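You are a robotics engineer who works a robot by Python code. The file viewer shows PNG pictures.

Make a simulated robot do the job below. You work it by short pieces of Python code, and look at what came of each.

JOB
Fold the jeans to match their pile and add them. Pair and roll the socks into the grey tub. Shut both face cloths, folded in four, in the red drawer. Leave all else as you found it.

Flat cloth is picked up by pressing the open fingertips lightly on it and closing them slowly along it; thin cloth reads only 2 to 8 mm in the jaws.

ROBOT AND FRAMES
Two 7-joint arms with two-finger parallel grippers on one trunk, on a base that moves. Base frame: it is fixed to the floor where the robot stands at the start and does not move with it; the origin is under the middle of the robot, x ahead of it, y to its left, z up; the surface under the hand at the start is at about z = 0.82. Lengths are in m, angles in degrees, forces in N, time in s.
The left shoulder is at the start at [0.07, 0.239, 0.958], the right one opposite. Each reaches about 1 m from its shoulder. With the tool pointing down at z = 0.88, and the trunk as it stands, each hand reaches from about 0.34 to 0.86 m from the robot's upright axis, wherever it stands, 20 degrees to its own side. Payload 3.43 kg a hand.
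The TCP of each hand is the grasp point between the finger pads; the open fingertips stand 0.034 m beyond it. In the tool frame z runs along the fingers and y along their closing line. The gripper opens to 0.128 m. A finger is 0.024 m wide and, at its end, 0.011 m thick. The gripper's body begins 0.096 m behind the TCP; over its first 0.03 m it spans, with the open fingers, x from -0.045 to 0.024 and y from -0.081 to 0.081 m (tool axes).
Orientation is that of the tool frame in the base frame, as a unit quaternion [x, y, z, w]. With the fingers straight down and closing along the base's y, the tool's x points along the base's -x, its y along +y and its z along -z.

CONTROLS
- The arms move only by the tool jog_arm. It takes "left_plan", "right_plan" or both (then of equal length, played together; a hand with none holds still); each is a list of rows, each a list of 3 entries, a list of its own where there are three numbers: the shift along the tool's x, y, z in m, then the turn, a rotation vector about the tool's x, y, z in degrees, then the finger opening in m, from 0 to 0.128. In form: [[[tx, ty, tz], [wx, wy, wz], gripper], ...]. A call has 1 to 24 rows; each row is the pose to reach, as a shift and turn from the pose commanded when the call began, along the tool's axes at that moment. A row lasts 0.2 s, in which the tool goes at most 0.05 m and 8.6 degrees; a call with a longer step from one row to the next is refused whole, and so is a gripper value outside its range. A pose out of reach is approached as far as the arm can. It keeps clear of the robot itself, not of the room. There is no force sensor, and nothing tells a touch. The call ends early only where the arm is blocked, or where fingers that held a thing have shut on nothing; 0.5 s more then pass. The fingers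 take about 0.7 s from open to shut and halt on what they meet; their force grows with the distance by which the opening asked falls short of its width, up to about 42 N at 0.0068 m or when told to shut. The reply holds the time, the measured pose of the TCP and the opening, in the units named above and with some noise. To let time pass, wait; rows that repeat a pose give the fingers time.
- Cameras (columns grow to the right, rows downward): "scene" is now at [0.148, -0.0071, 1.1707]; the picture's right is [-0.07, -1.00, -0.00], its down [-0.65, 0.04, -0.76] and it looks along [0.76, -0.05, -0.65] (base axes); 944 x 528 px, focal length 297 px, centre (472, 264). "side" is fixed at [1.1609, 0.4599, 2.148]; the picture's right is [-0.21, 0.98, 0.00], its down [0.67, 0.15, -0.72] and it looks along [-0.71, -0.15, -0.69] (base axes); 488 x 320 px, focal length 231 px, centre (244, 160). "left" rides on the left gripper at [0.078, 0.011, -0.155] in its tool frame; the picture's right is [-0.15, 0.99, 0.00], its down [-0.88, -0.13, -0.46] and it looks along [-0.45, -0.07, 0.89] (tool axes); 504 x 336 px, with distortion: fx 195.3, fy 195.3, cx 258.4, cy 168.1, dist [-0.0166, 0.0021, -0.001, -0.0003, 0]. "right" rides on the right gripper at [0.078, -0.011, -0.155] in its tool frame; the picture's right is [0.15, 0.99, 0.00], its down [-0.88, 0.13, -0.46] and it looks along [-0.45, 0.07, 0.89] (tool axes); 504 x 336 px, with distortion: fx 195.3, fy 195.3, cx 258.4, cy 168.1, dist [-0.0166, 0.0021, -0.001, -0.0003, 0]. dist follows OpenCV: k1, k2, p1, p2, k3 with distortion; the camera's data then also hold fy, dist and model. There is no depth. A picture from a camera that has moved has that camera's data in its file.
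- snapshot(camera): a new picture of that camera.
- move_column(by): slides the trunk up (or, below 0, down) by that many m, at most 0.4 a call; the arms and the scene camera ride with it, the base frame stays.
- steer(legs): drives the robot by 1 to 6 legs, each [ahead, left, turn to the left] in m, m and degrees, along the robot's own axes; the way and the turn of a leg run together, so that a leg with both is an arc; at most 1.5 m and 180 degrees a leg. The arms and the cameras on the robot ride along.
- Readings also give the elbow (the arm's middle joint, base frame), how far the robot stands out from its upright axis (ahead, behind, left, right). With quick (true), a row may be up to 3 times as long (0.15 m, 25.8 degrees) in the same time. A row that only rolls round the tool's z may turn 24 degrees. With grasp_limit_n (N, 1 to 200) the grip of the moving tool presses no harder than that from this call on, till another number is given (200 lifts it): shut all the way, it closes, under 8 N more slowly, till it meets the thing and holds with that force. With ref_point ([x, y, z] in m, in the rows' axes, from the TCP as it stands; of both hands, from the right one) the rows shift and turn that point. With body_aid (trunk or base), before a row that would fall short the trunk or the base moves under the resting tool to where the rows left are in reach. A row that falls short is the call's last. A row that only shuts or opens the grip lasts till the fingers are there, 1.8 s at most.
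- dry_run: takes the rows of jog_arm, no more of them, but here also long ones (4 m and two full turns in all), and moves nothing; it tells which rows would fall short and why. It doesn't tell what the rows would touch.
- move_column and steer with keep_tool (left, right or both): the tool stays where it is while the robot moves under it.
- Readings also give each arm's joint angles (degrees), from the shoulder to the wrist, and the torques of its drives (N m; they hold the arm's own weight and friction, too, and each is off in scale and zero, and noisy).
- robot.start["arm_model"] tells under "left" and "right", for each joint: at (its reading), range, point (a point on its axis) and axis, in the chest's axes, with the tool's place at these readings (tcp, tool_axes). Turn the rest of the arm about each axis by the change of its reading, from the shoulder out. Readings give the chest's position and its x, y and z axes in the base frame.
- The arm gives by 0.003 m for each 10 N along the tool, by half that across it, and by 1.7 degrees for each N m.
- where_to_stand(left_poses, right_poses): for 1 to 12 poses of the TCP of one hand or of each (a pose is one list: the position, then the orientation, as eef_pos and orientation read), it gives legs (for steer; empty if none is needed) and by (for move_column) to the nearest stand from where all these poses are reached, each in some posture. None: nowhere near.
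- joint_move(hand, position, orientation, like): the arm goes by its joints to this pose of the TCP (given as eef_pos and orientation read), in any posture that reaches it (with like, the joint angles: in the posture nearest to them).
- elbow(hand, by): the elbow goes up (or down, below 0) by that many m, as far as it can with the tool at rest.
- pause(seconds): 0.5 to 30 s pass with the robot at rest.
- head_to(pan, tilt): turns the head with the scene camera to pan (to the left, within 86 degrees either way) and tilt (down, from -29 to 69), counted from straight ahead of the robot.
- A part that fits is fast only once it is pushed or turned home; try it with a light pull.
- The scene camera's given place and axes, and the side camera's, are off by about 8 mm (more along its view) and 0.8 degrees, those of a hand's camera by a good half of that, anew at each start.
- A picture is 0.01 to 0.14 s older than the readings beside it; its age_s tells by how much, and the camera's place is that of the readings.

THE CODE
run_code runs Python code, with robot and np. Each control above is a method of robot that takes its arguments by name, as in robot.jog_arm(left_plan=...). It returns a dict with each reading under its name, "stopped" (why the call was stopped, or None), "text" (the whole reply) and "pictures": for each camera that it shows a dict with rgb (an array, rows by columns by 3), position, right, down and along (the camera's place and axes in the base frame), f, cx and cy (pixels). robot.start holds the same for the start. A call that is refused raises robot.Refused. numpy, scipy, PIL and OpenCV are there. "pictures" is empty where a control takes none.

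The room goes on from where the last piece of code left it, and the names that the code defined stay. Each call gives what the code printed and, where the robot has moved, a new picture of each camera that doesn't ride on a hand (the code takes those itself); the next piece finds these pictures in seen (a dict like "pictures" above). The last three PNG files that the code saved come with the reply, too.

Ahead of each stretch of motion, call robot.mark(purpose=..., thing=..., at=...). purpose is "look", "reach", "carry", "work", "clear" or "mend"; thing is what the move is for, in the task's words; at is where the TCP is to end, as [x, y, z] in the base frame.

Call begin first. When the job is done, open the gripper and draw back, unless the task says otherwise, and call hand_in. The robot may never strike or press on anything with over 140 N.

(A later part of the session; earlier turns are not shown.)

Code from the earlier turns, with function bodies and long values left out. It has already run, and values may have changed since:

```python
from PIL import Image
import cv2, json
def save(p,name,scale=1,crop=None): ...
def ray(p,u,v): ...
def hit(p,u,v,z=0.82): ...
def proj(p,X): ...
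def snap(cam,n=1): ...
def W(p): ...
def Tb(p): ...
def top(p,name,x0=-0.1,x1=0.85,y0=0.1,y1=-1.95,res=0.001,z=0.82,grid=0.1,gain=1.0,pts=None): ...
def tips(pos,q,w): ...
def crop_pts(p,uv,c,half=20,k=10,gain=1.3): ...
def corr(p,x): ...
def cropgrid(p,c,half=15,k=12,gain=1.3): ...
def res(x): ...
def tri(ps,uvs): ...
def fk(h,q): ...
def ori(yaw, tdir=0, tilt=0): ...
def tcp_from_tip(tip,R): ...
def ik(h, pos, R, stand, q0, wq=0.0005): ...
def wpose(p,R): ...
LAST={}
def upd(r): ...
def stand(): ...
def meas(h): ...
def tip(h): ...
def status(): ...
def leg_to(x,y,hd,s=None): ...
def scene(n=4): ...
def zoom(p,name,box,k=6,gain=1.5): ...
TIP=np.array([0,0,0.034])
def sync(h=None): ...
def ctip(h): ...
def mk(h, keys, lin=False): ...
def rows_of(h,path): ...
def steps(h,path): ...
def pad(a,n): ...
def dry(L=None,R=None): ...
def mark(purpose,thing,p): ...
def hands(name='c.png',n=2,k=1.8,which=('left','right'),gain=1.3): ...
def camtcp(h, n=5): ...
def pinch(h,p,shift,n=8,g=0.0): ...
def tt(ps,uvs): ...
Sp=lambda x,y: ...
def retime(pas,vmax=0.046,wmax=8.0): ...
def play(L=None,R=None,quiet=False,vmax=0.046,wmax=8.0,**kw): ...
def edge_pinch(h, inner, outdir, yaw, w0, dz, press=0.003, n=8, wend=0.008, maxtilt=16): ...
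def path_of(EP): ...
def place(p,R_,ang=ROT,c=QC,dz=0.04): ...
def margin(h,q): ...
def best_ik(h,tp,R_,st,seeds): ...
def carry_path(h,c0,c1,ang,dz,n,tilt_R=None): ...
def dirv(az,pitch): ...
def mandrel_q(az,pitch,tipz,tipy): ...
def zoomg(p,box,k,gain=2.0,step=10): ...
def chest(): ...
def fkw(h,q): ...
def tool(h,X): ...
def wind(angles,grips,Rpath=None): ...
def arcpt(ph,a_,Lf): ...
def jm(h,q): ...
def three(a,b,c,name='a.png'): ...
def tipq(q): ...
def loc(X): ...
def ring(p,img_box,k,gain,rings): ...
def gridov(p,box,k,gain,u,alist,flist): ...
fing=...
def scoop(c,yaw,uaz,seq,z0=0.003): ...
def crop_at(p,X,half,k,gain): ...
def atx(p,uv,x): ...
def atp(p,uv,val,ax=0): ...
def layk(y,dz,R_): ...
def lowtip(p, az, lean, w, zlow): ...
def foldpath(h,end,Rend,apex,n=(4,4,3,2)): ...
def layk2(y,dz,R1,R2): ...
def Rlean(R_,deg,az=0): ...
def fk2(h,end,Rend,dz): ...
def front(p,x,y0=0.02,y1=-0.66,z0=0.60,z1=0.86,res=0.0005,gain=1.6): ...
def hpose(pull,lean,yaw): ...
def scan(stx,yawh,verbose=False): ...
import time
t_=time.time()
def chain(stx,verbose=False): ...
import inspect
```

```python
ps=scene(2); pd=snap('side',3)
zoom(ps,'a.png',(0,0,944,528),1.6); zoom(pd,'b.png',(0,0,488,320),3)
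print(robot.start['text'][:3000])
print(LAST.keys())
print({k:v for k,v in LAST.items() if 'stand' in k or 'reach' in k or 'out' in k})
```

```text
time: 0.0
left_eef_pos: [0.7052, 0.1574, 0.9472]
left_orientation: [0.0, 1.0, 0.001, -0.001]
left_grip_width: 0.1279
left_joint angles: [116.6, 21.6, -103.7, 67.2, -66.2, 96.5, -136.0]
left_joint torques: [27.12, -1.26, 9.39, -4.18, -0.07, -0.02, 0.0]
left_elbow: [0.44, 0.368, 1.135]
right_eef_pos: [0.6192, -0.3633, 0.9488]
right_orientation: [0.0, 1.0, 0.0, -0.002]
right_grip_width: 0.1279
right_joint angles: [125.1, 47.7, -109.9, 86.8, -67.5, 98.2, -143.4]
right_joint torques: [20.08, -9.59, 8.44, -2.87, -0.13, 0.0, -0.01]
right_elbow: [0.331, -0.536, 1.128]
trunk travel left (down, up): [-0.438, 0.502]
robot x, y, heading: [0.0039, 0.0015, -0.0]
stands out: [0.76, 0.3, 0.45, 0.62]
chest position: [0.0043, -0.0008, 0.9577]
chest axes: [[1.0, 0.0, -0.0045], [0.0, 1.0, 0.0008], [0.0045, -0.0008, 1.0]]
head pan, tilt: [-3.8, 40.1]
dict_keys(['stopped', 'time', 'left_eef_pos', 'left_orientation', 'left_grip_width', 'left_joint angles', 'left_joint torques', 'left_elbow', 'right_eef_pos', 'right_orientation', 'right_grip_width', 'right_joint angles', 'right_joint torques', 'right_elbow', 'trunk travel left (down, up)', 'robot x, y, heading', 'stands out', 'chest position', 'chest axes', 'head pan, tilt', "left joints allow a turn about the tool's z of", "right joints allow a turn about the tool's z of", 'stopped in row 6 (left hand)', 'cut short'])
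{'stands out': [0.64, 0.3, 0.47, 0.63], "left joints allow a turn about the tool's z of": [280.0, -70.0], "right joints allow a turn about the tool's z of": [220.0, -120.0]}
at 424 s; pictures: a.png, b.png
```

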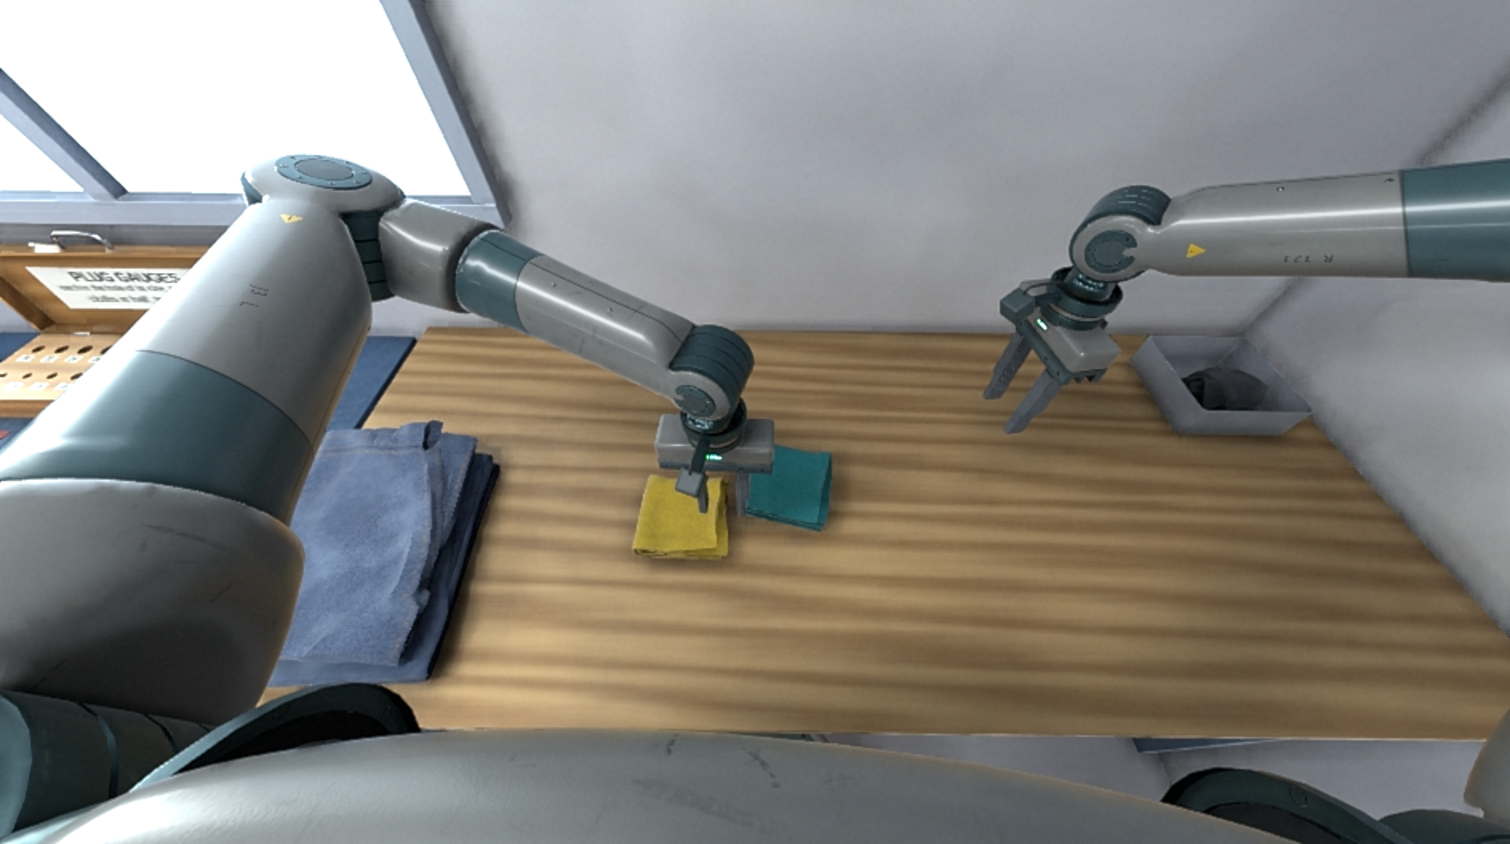

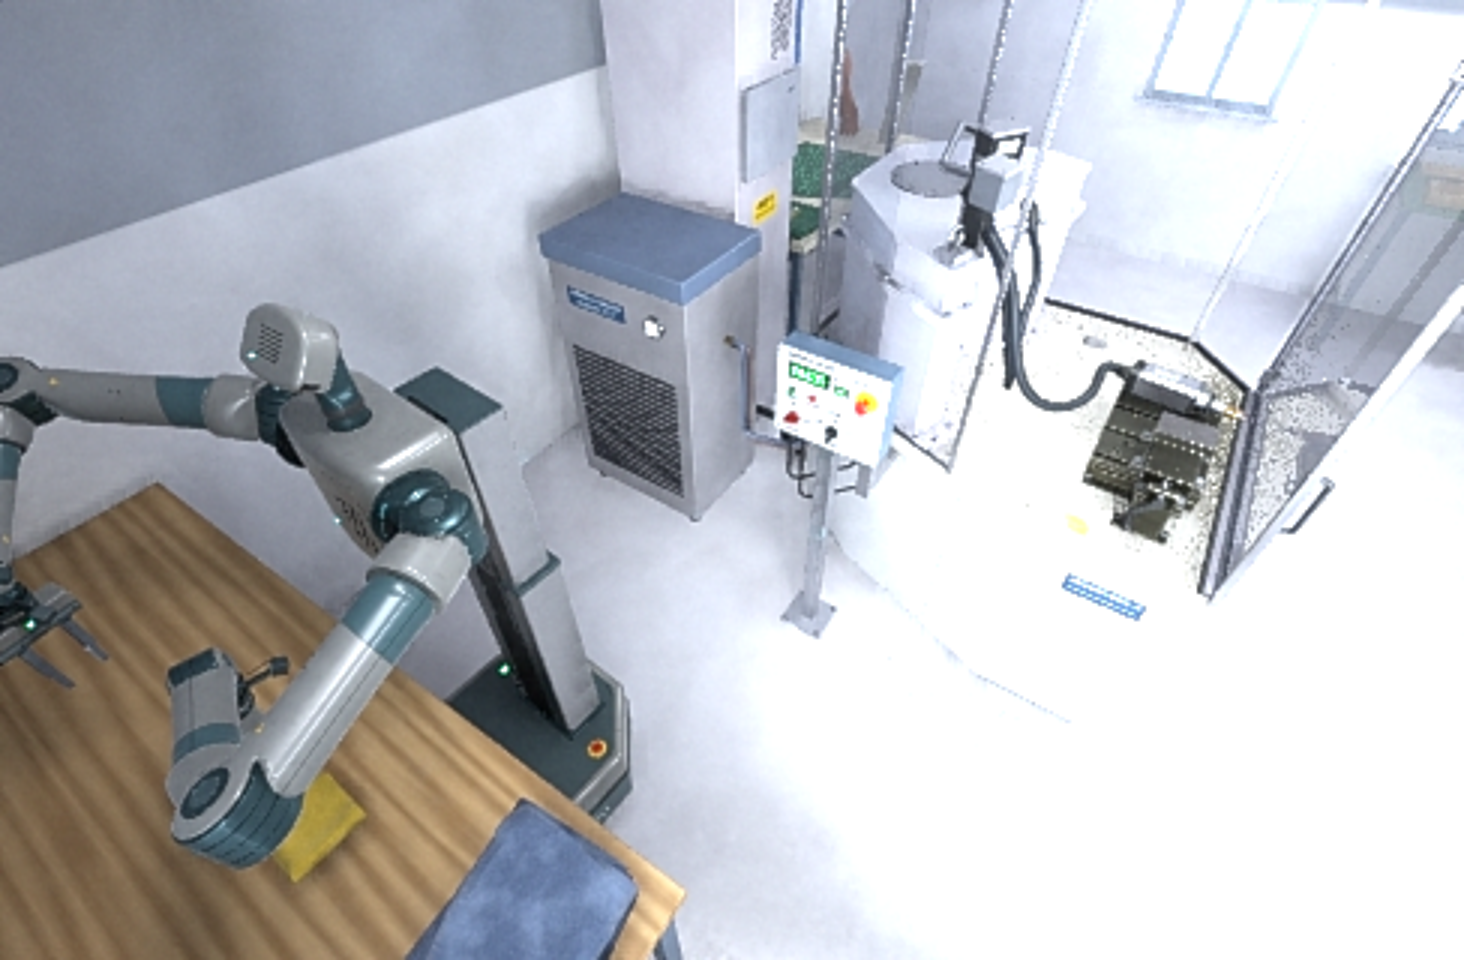

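```python
stx=(-0.22,-1.05,25,1.20)
mark('reach','red drawer',[-0.05,-0.33,0.80])
r=upd(robot.steer(legs=[leg_to(*stx[:3])],keep_tool='left')); sync(); status()
if not r['stopped']:
    r=upd(robot.move_column(by=float(stx[3]-stand()[3]),keep_tool='both')); sync(); status()
    r=upd(robot.head_to(pan=35,tilt=50)); status()
ps=scene(2); pd=snap('side',3)
zoom(ps,'a.png',(0,0,944,528),1.6); zoom(pd,'b.png',(0,0,488,320),3)
```

```text
t 431.1 stopped None stand [-0.217 -1.057 24.8    1.34 ] head [5.0, 52.1]
left tip [ 0.2521 -0.6991  0.9399] z [ 0. -0. -1.] x [-1.    0.04 -0.  ] w 0.0402 q [90.6, 29.4, -111.1, 103.5, 85.4, -69.4, 47.6] elbow [ 0.02 -0.48  1.33]
right tip [ 0.4264 -1.0927  1.0196] z [-0.  0. -1.] x [-0.63  0.78  0.  ] w 0.0499 q [109.8, 48.3, -125.9, 109.6, -84.2, 66.1, -48.1] elbow [ 0.34 -1.4   1.42]
t 433.9 stopped None stand [-0.217 -1.057 24.8    1.2  ] head [5.0, 52.1]
left tip [ 0.2523 -0.6986  0.9409] z [ 0. -0. -1.] x [-1.    0.04 -0.  ] w 0.0402 q [102.3, 31.4, -104.9, 106.6, 97.7, -78.8, 45.8] elbow [ 0.   -0.47  1.27]
right tip [ 0.4263 -1.0922  1.0203] z [ 0.  0. -1.] x [-0.63  0.78  0.  ] w 0.0499 q [122.4, 49.1, -120.8, 108.3, -72.0, 78.8, -52.3] elbow [ 0.31 -1.41  1.35]
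t 435.2 stopped None stand [-0.217 -1.057 24.8    1.2  ] head [35.0, 49.9]
left tip [ 0.2521 -0.6986  0.9403] z [ 0. -0. -1.] x [-1.    0.04 -0.  ] w 0.0402 q [102.3, 31.4, -105.0, 106.6, 97.7, -78.8, 45.8] elbow [ 0.   -0.47  1.27]
right tip [ 0.426  -1.0922  1.0196] z [-0.  0. -1.] x [-0.63  0.78  0.  ] w 0.0499 q [122.3, 49.1, -120.9, 108.3, -72.1, 78.7, -52.3] elbow [ 0.31 -1.41  1.35]
at 435 s; pictures: scene, side, a.png, b.png
```

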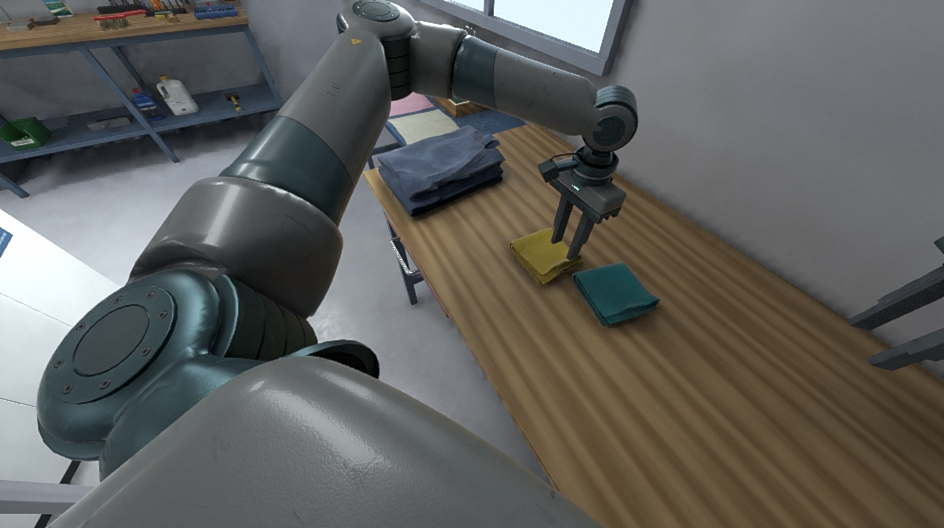

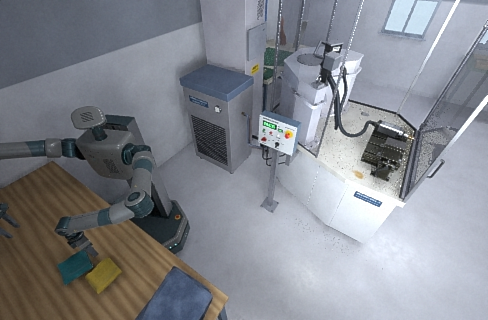

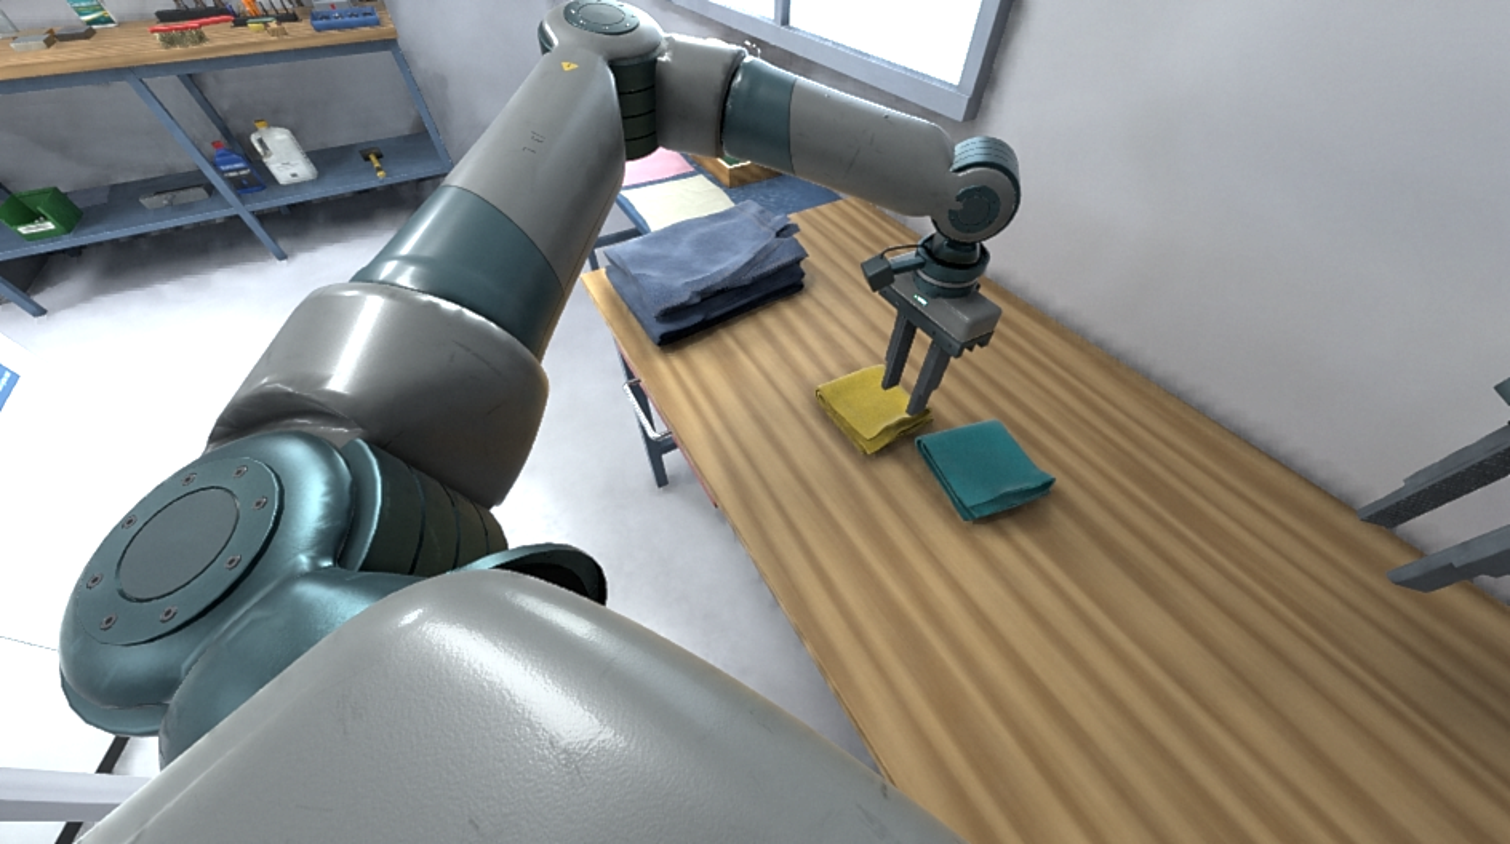

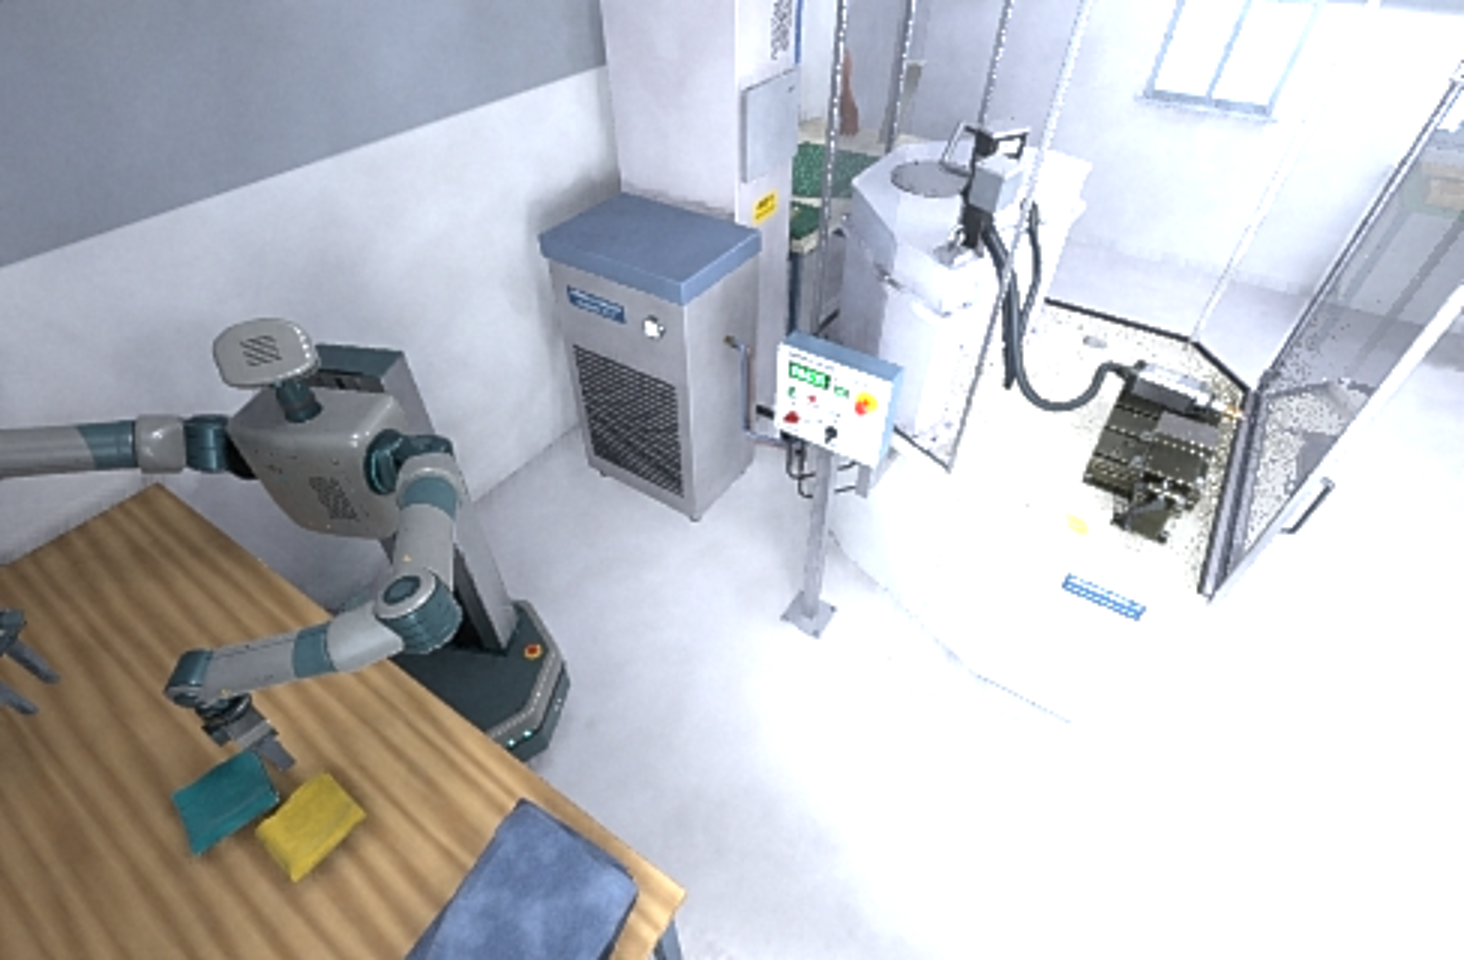

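```python
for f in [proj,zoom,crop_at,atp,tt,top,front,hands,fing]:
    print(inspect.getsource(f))
ps=scene(4)
zoom(ps,'a.png',(350,190,490,350),7)
for nm,p in dict(barL=(-0.018,-0.248,0.709),barR=(-0.018,-0.408,0.709),faceR=(0.02,-0.572,0.667),faceL=(0.02,-0.085,0.667),corner=(0,0,0.82),edge=(0,-0.6,0.82)).items():
    uv=proj(ps,W(np.array(p))); print(nm,uv,(np.array(uv).ravel()-[350,190]+0.5)*7)
```

```text
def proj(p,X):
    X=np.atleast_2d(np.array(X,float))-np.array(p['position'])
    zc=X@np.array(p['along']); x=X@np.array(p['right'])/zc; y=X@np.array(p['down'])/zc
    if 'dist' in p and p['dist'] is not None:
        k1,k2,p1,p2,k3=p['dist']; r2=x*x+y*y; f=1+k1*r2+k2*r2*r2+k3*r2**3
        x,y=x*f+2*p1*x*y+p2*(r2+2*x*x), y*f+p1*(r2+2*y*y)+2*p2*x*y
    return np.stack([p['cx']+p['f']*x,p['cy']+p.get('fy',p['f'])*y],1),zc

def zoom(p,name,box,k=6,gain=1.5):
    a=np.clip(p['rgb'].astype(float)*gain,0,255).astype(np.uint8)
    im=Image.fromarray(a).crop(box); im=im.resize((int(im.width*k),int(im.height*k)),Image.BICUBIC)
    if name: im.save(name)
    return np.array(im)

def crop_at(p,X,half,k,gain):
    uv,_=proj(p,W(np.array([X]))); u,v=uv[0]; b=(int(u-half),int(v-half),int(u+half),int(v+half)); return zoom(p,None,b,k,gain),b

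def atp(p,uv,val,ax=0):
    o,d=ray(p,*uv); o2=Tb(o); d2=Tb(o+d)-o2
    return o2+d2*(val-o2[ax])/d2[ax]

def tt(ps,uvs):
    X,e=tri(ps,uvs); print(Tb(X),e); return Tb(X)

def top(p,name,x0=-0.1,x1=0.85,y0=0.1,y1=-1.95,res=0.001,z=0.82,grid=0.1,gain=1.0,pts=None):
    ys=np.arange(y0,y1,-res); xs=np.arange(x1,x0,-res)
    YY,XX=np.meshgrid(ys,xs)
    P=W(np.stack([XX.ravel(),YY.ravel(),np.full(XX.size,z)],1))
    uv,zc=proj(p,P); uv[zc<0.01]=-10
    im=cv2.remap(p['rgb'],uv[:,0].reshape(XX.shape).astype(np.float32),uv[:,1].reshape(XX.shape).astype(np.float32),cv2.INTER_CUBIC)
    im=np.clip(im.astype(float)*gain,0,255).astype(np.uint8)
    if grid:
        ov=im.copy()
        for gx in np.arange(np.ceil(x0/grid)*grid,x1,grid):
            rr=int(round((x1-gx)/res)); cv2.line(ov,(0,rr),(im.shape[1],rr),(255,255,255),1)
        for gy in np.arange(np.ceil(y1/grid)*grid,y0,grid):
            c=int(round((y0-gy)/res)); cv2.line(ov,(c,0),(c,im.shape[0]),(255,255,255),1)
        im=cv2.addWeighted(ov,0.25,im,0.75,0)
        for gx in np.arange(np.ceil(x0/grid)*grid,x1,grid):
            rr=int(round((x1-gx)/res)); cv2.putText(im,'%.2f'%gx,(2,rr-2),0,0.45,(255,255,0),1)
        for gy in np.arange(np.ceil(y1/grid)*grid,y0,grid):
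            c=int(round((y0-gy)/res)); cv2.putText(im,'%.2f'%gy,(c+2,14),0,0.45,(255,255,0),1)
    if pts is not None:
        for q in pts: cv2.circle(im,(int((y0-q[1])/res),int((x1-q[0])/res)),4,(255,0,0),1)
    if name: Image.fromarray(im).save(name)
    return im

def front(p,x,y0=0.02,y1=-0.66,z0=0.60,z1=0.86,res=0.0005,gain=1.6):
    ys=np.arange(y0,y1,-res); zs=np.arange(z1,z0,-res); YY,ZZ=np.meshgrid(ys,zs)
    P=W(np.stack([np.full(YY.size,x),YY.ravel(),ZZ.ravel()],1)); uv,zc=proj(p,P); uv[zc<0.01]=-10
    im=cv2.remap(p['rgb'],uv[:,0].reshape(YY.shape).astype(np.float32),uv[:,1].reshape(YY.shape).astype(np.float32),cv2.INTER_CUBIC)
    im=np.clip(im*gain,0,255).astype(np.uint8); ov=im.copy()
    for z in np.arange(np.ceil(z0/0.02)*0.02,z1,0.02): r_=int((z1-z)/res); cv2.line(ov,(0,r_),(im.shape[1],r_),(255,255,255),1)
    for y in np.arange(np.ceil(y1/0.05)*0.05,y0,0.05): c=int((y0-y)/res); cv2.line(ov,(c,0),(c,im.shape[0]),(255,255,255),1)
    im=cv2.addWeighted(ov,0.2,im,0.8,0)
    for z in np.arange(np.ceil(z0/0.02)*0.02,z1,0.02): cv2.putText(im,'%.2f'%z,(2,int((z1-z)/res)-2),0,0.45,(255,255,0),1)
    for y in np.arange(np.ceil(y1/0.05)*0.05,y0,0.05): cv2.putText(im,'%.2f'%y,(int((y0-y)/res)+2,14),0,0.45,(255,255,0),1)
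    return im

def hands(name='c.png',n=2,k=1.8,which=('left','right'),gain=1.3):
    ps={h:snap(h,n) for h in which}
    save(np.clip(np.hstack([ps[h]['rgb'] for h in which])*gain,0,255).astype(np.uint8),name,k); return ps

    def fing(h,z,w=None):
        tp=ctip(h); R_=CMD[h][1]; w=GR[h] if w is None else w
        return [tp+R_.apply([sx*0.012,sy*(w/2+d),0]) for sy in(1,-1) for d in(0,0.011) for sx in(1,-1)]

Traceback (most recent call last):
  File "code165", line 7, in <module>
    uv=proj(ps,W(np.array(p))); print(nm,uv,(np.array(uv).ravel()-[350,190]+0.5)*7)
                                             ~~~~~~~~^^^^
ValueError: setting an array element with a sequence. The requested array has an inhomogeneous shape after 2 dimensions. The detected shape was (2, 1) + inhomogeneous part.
at 435 s; pictures: a.png
```

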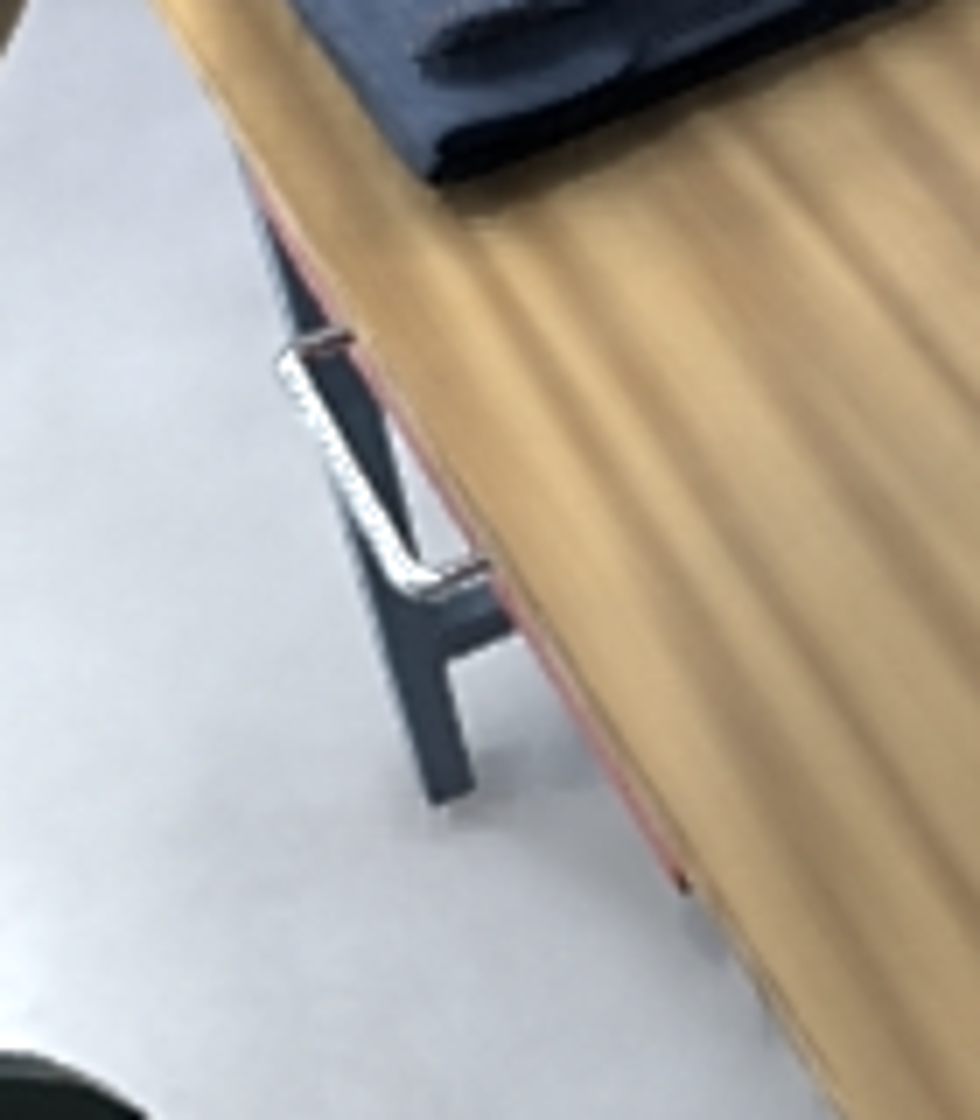

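```python
def uz(u,v,box=(350,190),k=7): return (box[0]+u/k-0.5,box[1]+v/k-0.5)
for nm,p in dict(barL=(-0.018,-0.248,0.709),barR=(-0.018,-0.408,0.709),faceR=(0.02,-0.572,0.667),faceL=(0.02,-0.085,0.667),corner=(0,0,0.82),edge=(0,-0.6,0.82)).items():
    uv=proj(ps,W(np.array([p])))[0][0]; print(nm,uv,(uv-[350,190]+0.5)*7)
for nm,uv,z in [('barL',(286,360),0.709),('barR',(417,583),0.709),('faceR',(682,890),0.667)]:
    print(nm,atp(ps,uz(*uv),z,2))
print(ps['position'],Tb(np.array(ps['position'])))
P_BAR_SCENE=ps
```

```text
barL [389.333  240.4085] [278.8313 356.3595]
barR [408.5536 273.7382] [413.3755 589.6671]
faceR [446.4189 317.2928] [678.4322 894.5498]
faceL [385.8286 217.6248] [254.3001 196.8738]
corner [362.0956 171.5844] [  88.1689 -125.4092]
edge [440.3934 297.0329] [636.2536 752.7306]
barL [-0.016 -0.252  0.709]
barR [-0.0153 -0.4055  0.709 ]
faceR [ 0.0222 -0.5709  0.667 ]
[ 0.3414 -0.5557  1.4   ] [-0.1365 -0.969   1.4   ]
at 435 s; pictures: none, as the robot has not moved
```

```python
BAR=np.array([-0.0165,-0.328,0.709])
tpH,RH=hpose(0,25,90); zH=RH.apply([0,0,1]); print(tpH,zH)
hov=tpH-0.11*zH
L=mk('left',[(7,[0.05,-0.50,0.945],ori(135,0,8),0.038),(5,[-0.07,-0.36,0.88],ori(100,0,20),0.035),(3,hov,RH,0.034)])
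print(dry(L,None))
def ikpath(h,pa,step=1):
    q=np.array(LAST[h+'_joint angles'],float); s=stand()
    for i,(p,R_,g) in enumerate(pa):
        q,e,ea,el=ik(h,p,R_,s,q)
        if i%step==0 or i==len(pa)-1: print(i,(p+R_.apply(TIP)).round(3),q.round(0),round(margin(h,q)),round(e*1000,1),el.round(2))
L2=mk('left',[(7,[0.05,-0.50,0.945],ori(135,0,8),0.038),(5,[-0.07,-0.36,0.88],ori(100,0,20),0.035),(3,hov,RH,0.034),(3,tpH,None,None),(6,tpH+[-0.28,0,0],None,None)])
ikpath('left',L2,2)
print(dry(L2,None))
```

```text
[-0.0106 -0.328   0.6963] [ 0.4226  0.     -0.9063]
left max step [0.047 7.388] rows 15
every row is in reach
every row is in reach
0 [ 0.221 -0.67   0.942] [ 103.   37. -106.  111.   96.  -79.   39.] 33 0.0 [-0.03 -0.45  1.27]
2 [ 0.161 -0.613  0.944] [ 104.   50. -107.  120.   92.  -79.   24.] 24 0.0 [-0.12 -0.41  1.27]
4 [ 0.104 -0.556  0.945] [ 106.   62. -108.  125.   90.  -79.    4.] 19 0.0 [-0.21 -0.39  1.25]
6 [ 0.05  -0.5    0.945] [ 107.   75. -108.  126.   89.  -79.  -19.] 18 0.0 [-0.31 -0.39  1.23]
8 [-0.011 -0.438  0.931] [ 107.   90. -108.  126.   86.  -77.  -47.] 18 0.0 [-0.41 -0.41  1.2 ]
10 [-0.062 -0.38   0.898] [ 105.  100. -110.  120.   86.  -69.  -78.] 24 0.0 [-0.48 -0.44  1.18]
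12 [-0.068 -0.345  0.857] [ 104.  102. -116.  113.   88.  -59.  -97.] 31 0.0 [-0.48 -0.45  1.17]
14 [-0.057 -0.328  0.796] [ 101.   98. -125.  106.   90.  -43. -109.] 22 0.0 [-0.46 -0.43  1.18]
16 [-0.021 -0.328  0.715] [  92.   85. -133.   99.   92.  -25. -106.] 14 0.0 [-0.38 -0.4   1.18]
18 [-0.019 -0.328  0.696] [  89.   83. -134.   97.   93.  -22. -107.] 13 0.0 [-0.37 -0.4   1.18]
20 [-0.085 -0.328  0.696] [  89.   91. -134.   99.   96.  -23. -116.] 13 0.0 [-0.42 -0.42  1.18]
22 [-0.209 -0.328  0.696] [  92.  107. -136.   99.  107.  -28. -139.] 11 0.0 [-0.52 -0.47  1.17]
23 [-0.291 -0.328  0.696] [  95.  116. -135.   95.  112.  -35. -154.] 12 0.0 [-0.57 -0.52  1.16]
left max step [0.082 7.388] rows 24
every row is in reach
every row is in reach
at 435 s; pictures: scene, side
```

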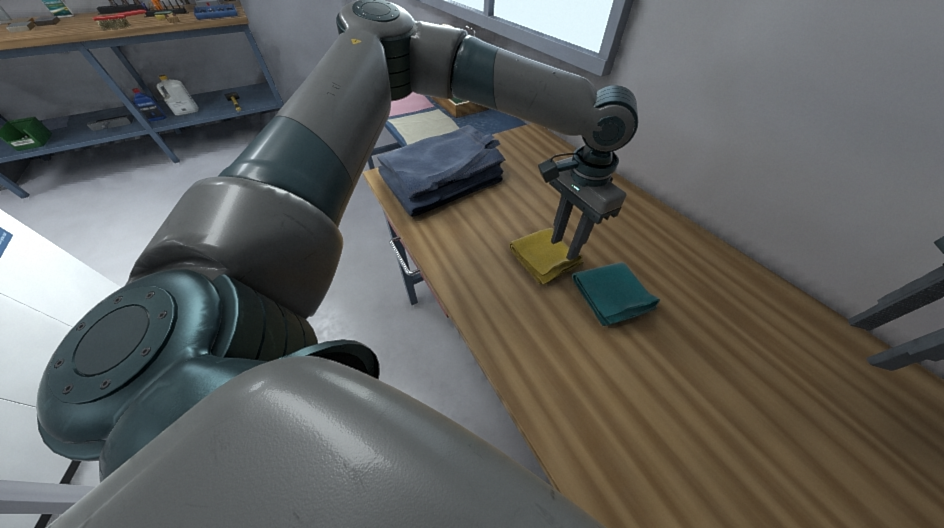

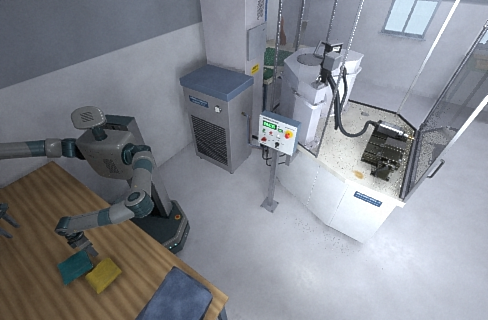

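```python
mark('reach','red drawer handle',tpH)
play(L,None)
ps=scene(2); pl=snap('left',3)
im=zoom(pl,None,(0,0,504,336),3,1.3).copy()
for p in [(-0.0165,-0.25,0.709),(-0.0165,-0.407,0.709),(-0.0165,-0.328,0.709),(0.021,-0.25,0.709),(0.021,-0.407,0.709),(0,-0.328,0.82),(0,-0.25,0.82),(0.021,-0.571,0.667)]:
    uv=proj(pl,W(np.array([p])))[0][0]; cv2.circle(im,tuple(int(x) for x in (uv+0.5)*3),5,(0,255,0),1)
Image.fromarray(im).save('a.png')
zoom(ps,'b.png',(300,100,560,380),4,1.3)
```

```text
t 439.8 stopped None stand [-0.217 -1.057 24.8    1.2  ] head [35.0, 49.9]
left tip [-0.0561 -0.3287  0.7956] z [ 0.42  0.   -0.91] x [-0.  1.  0.] w 0.0343 q [100.4, 98.5, -124.5, 107.4, 89.0, -43.3, -108.3] elbow [-0.47 -0.44  1.18]
right tip [ 0.4255 -1.0914  1.0204] z [ 0.  0. -1.] x [-0.63  0.78  0.  ] w 0.0499 q [122.2, 49.0, -120.9, 108.0, -72.0, 78.7, -52.5] elbow [ 0.31 -1.41  1.35]
left tip-cmd [ 0.001  -0.0007 -0.0004] deg 0.07 tq [5.01, -3.68, 10.83, -0.13, 0.05, 0.37, 0.1]
at 440 s; pictures: scene, side, a.png, b.png
```

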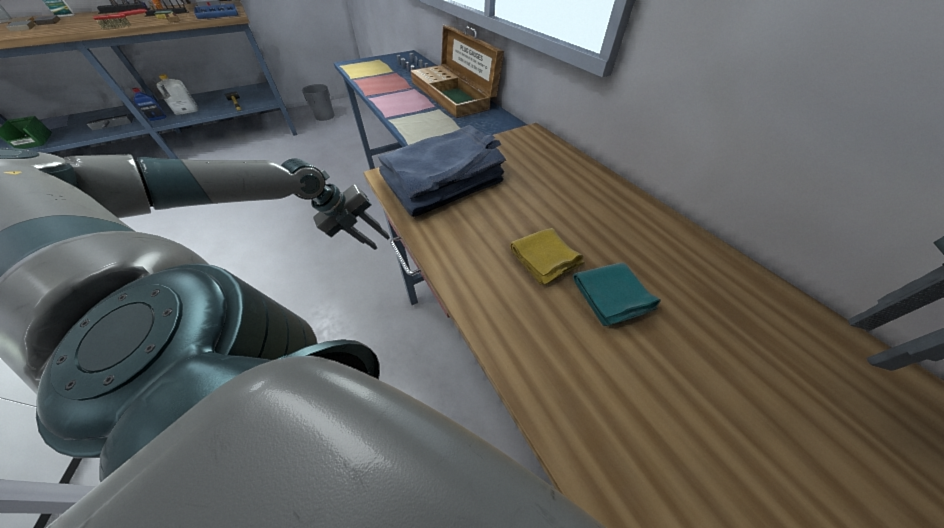

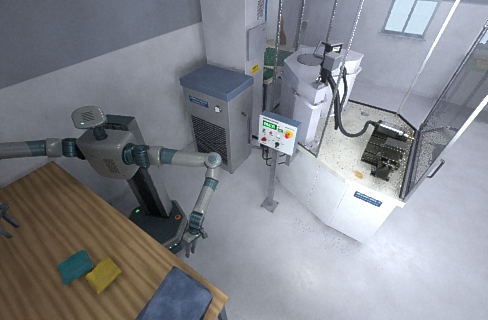

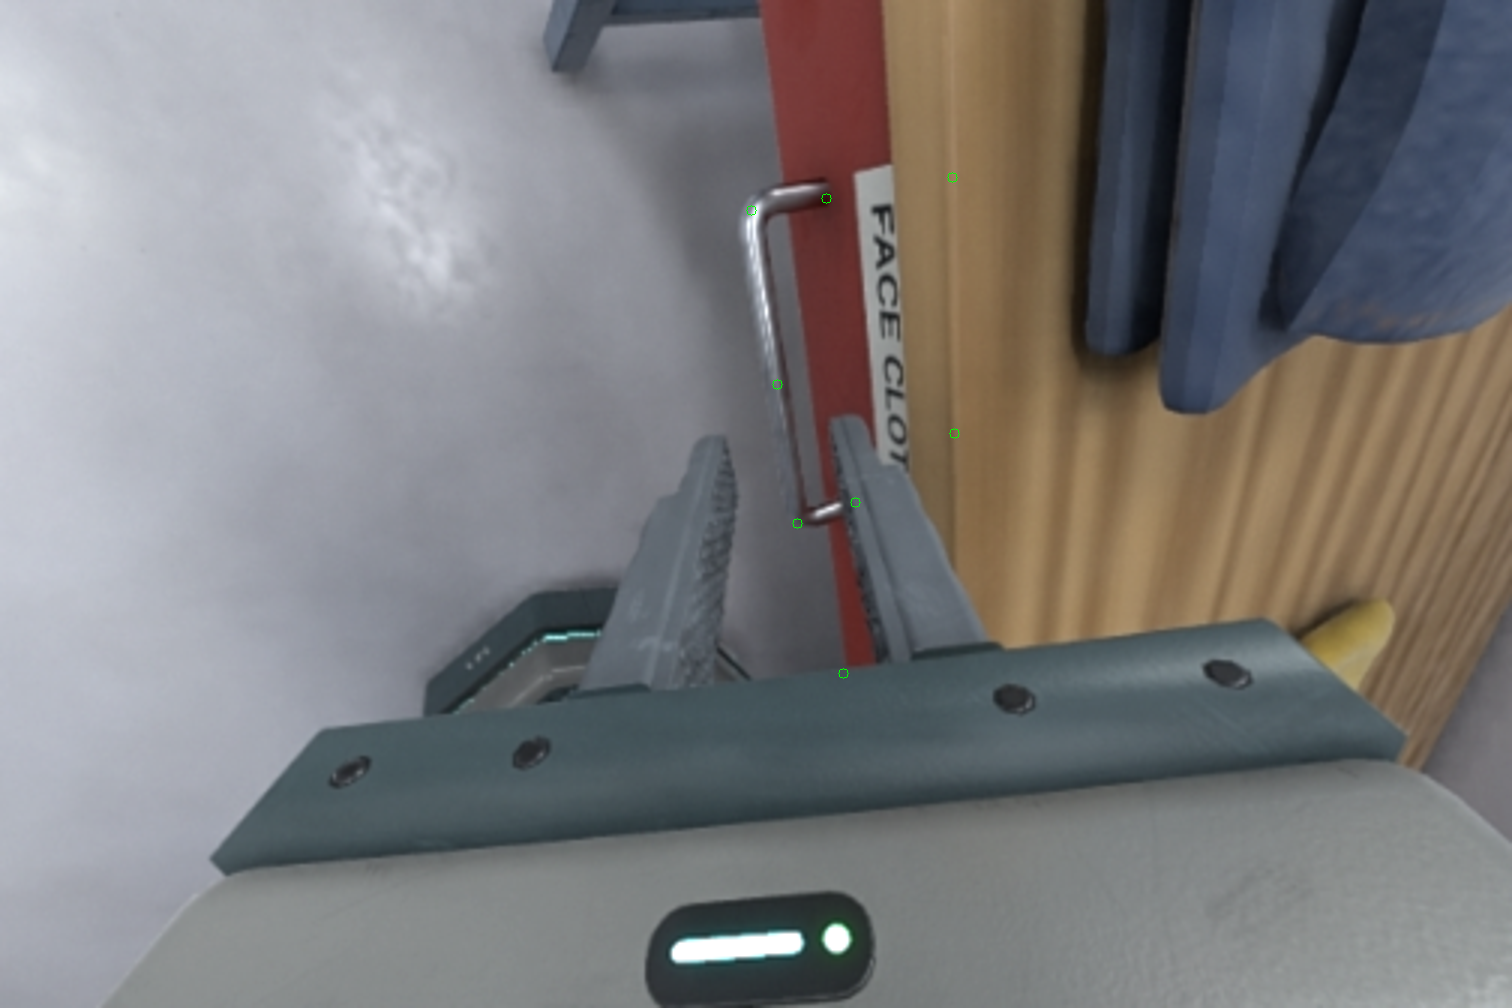

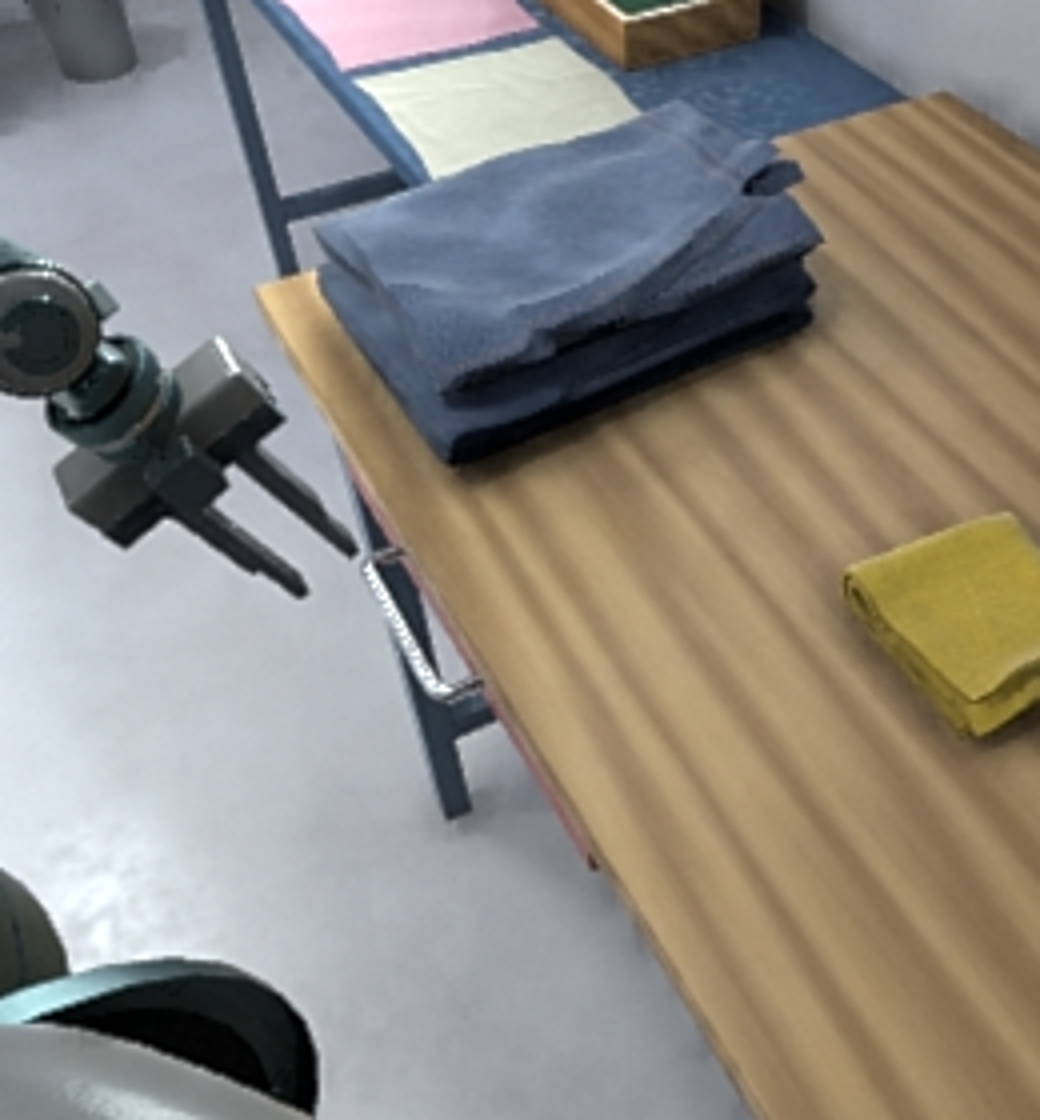

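```python
P_SHUT_L=pl
L=mk('left',[(4,tpH-0.02*zH,None,None),(2,tpH,None,None)])
play(L,None)
r=play(mk('left',[(1,None,None,0.0)]),None,grasp_limit_n=30)
print(r['text'][-600:])
```

```text
t 441.7 stopped None stand [-0.217 -1.057 24.8    1.2  ] head [35.0, 49.9]
left tip [-0.0103 -0.3289  0.6958] z [ 0.42 -0.   -0.91] x [-0.  1. -0.] w 0.0343 q [80.4, 83.5, -122.8, 97.3, 89.8, -23.5, -104.0] elbow [-0.37 -0.4   1.17]
right tip [ 0.4254 -1.0915  1.0205] z [ 0.  0. -1.] x [-0.63  0.78  0.  ] w 0.0499 q [122.2, 49.1, -120.9, 108.1, -72.0, 78.8, -52.5] elbow [ 0.31 -1.41  1.35]
left tip-cmd [ 0.0003 -0.0009 -0.0005] deg 0.22 tq [10.26, 4.68, 8.89, -0.15, -0.14, 0.6, 0.1]
t 443.1 stopped None stand [-0.217 -1.057 24.8    1.2  ] head [35.0, 49.9]
left tip [-0.0117 -0.3286  0.6953] z [ 0.42 -0.   -0.91] x [-0.01  1.   -0.01] w 0.0117 q [80.4, 83.5, -122.7, 97.1, 90.5, -23.8, -104.6] elbow [-0.37 -0.4   1.17]
right tip [ 0.4254 -1.0912  1.0206] z [ 0.  0. -1.] x [-0.63  0.78  0.  ] w 0.0499 q [122.2, 49.1, -120.9, 108.0, -72.0, 78.8, -52.5] elbow [ 0.31 -1.41  1.35]
left tip-cmd [-0.0011 -0.0006 -0.001 ] deg 0.51 tq [11.35, 2.5, 11.25, -0.75, -0.18, 1.5, -0.27]
 1.0546]
right_orientation: [0.592, 0.806, 0.0, 0.0]
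right_grip_width: 0.0499
right_joint angles: [122.2, 49.1, -120.9, 108.0, -72.0, 78.8, -52.5]
right_joint torques: [18.65, -8.18, 8.31, -2.56, -0.1, -0.05, -0.02]
right_elbow: [0.598, -1.132, 1.347]
left joints allow a turn about the tool's z of: [70.0, -270.0]
trunk travel left (down, up): [-0.68, 0.26]
robot x, y, heading: [0.2344, -0.6075, 3.2]
stands out: [0.64, 0.3, 0.73, 0.63]
chest position: [0.2366, -0.6054, 1.1997]
chest axes: [[0.9983, 0.0575, -0.0029], [-0.0575, 0.9983, -0.0011], [0.0028, 0.0012, 1.0]]
head pan, tilt: [35.0, 49.9]
at 443 s; pictures: scene, side
```

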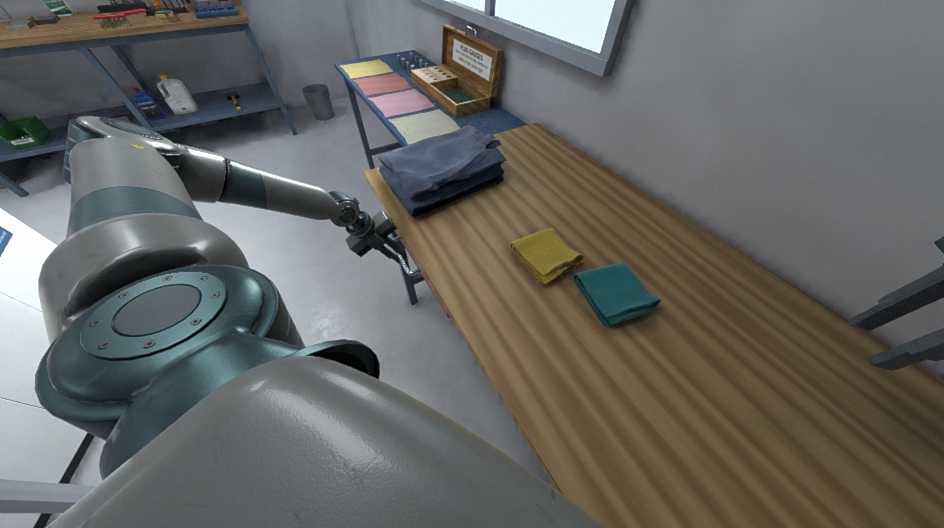

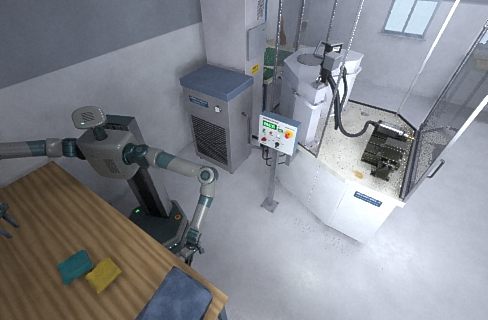

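```python
T_SHUT=tip('left').copy()
tpG=tpH+[-0.001,0,-0.0005]
mark('work','red drawer',tpG+[-0.23,0,0])
r=play(mk('left',[(3,tpG+[-0.012,0,0],None,None)]),None)
e=tip('left')-ctip('left')
if not r['stopped'] and abs(e[0])<0.006 and LAST['left_grip_width']<0.016:
    r=play(mk('left',[(2,tpG+[-0.04,0,0],None,None),(5,tpG+[-0.15,0,0],None,None),(2,tpG+[-0.17,0,0],None,None)]),None)
ps=scene(2); pl=snap('left',3)
zoom(pl,'a.png',(0,0,504,336),3,1.3); zoom(ps,'b.png',(240,130,520,400),4,1.4)
```

```text
t 444.1 stopped None stand [-0.217 -1.057 24.8    1.2  ] head [35.0, 49.9]
left tip [-0.0205 -0.3286  0.6953] z [ 0.43 -0.   -0.9 ] x [-0.  1. -0.] w 0.0117 q [79.8, 84.7, -122.6, 97.6, 91.0, -23.0, -106.0] elbow [-0.38 -0.4   1.17]
right tip [ 0.4256 -1.0917  1.0206] z [ 0.  0. -1.] x [-0.63  0.78  0.  ] w 0.0499 q [122.3, 49.1, -120.9, 108.1, -72.0, 78.8, -52.5] elbow [ 0.31 -1.41  1.35]
left tip-cmd [ 0.0031 -0.0006 -0.0005] deg 0.32 tq [9.1, 6.35, 8.65, -1.52, -0.58, 0.18, -0.06]
t 446.4 stopped None stand [-0.217 -1.057 24.8    1.2  ] head [35.0, 49.9]
left tip [-0.181  -0.329   0.6954] z [ 0.43 -0.   -0.9 ] x [-0.    1.   -0.01] w 0.0117 q [77.0, 101.1, -125.6, 99.9, 112.0, -21.0, -139.1] elbow [-0.49 -0.45  1.19]
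right tip [ 0.4253 -1.0914  1.0205] z [ 0.  0. -1.] x [-0.63  0.78  0.  ] w 0.0499 q [122.2, 49.1, -120.9, 107.9, -72.0, 78.7, -52.6] elbow [ 0.31 -1.41  1.35]
left tip-cmd [ 0.0006 -0.001  -0.0004] deg 0.41 tq [0.17, 6.81, 6.34, -1.14, -0.38, -0.46, -0.26]
at 446 s; pictures: scene, side, a.png, b.png
```

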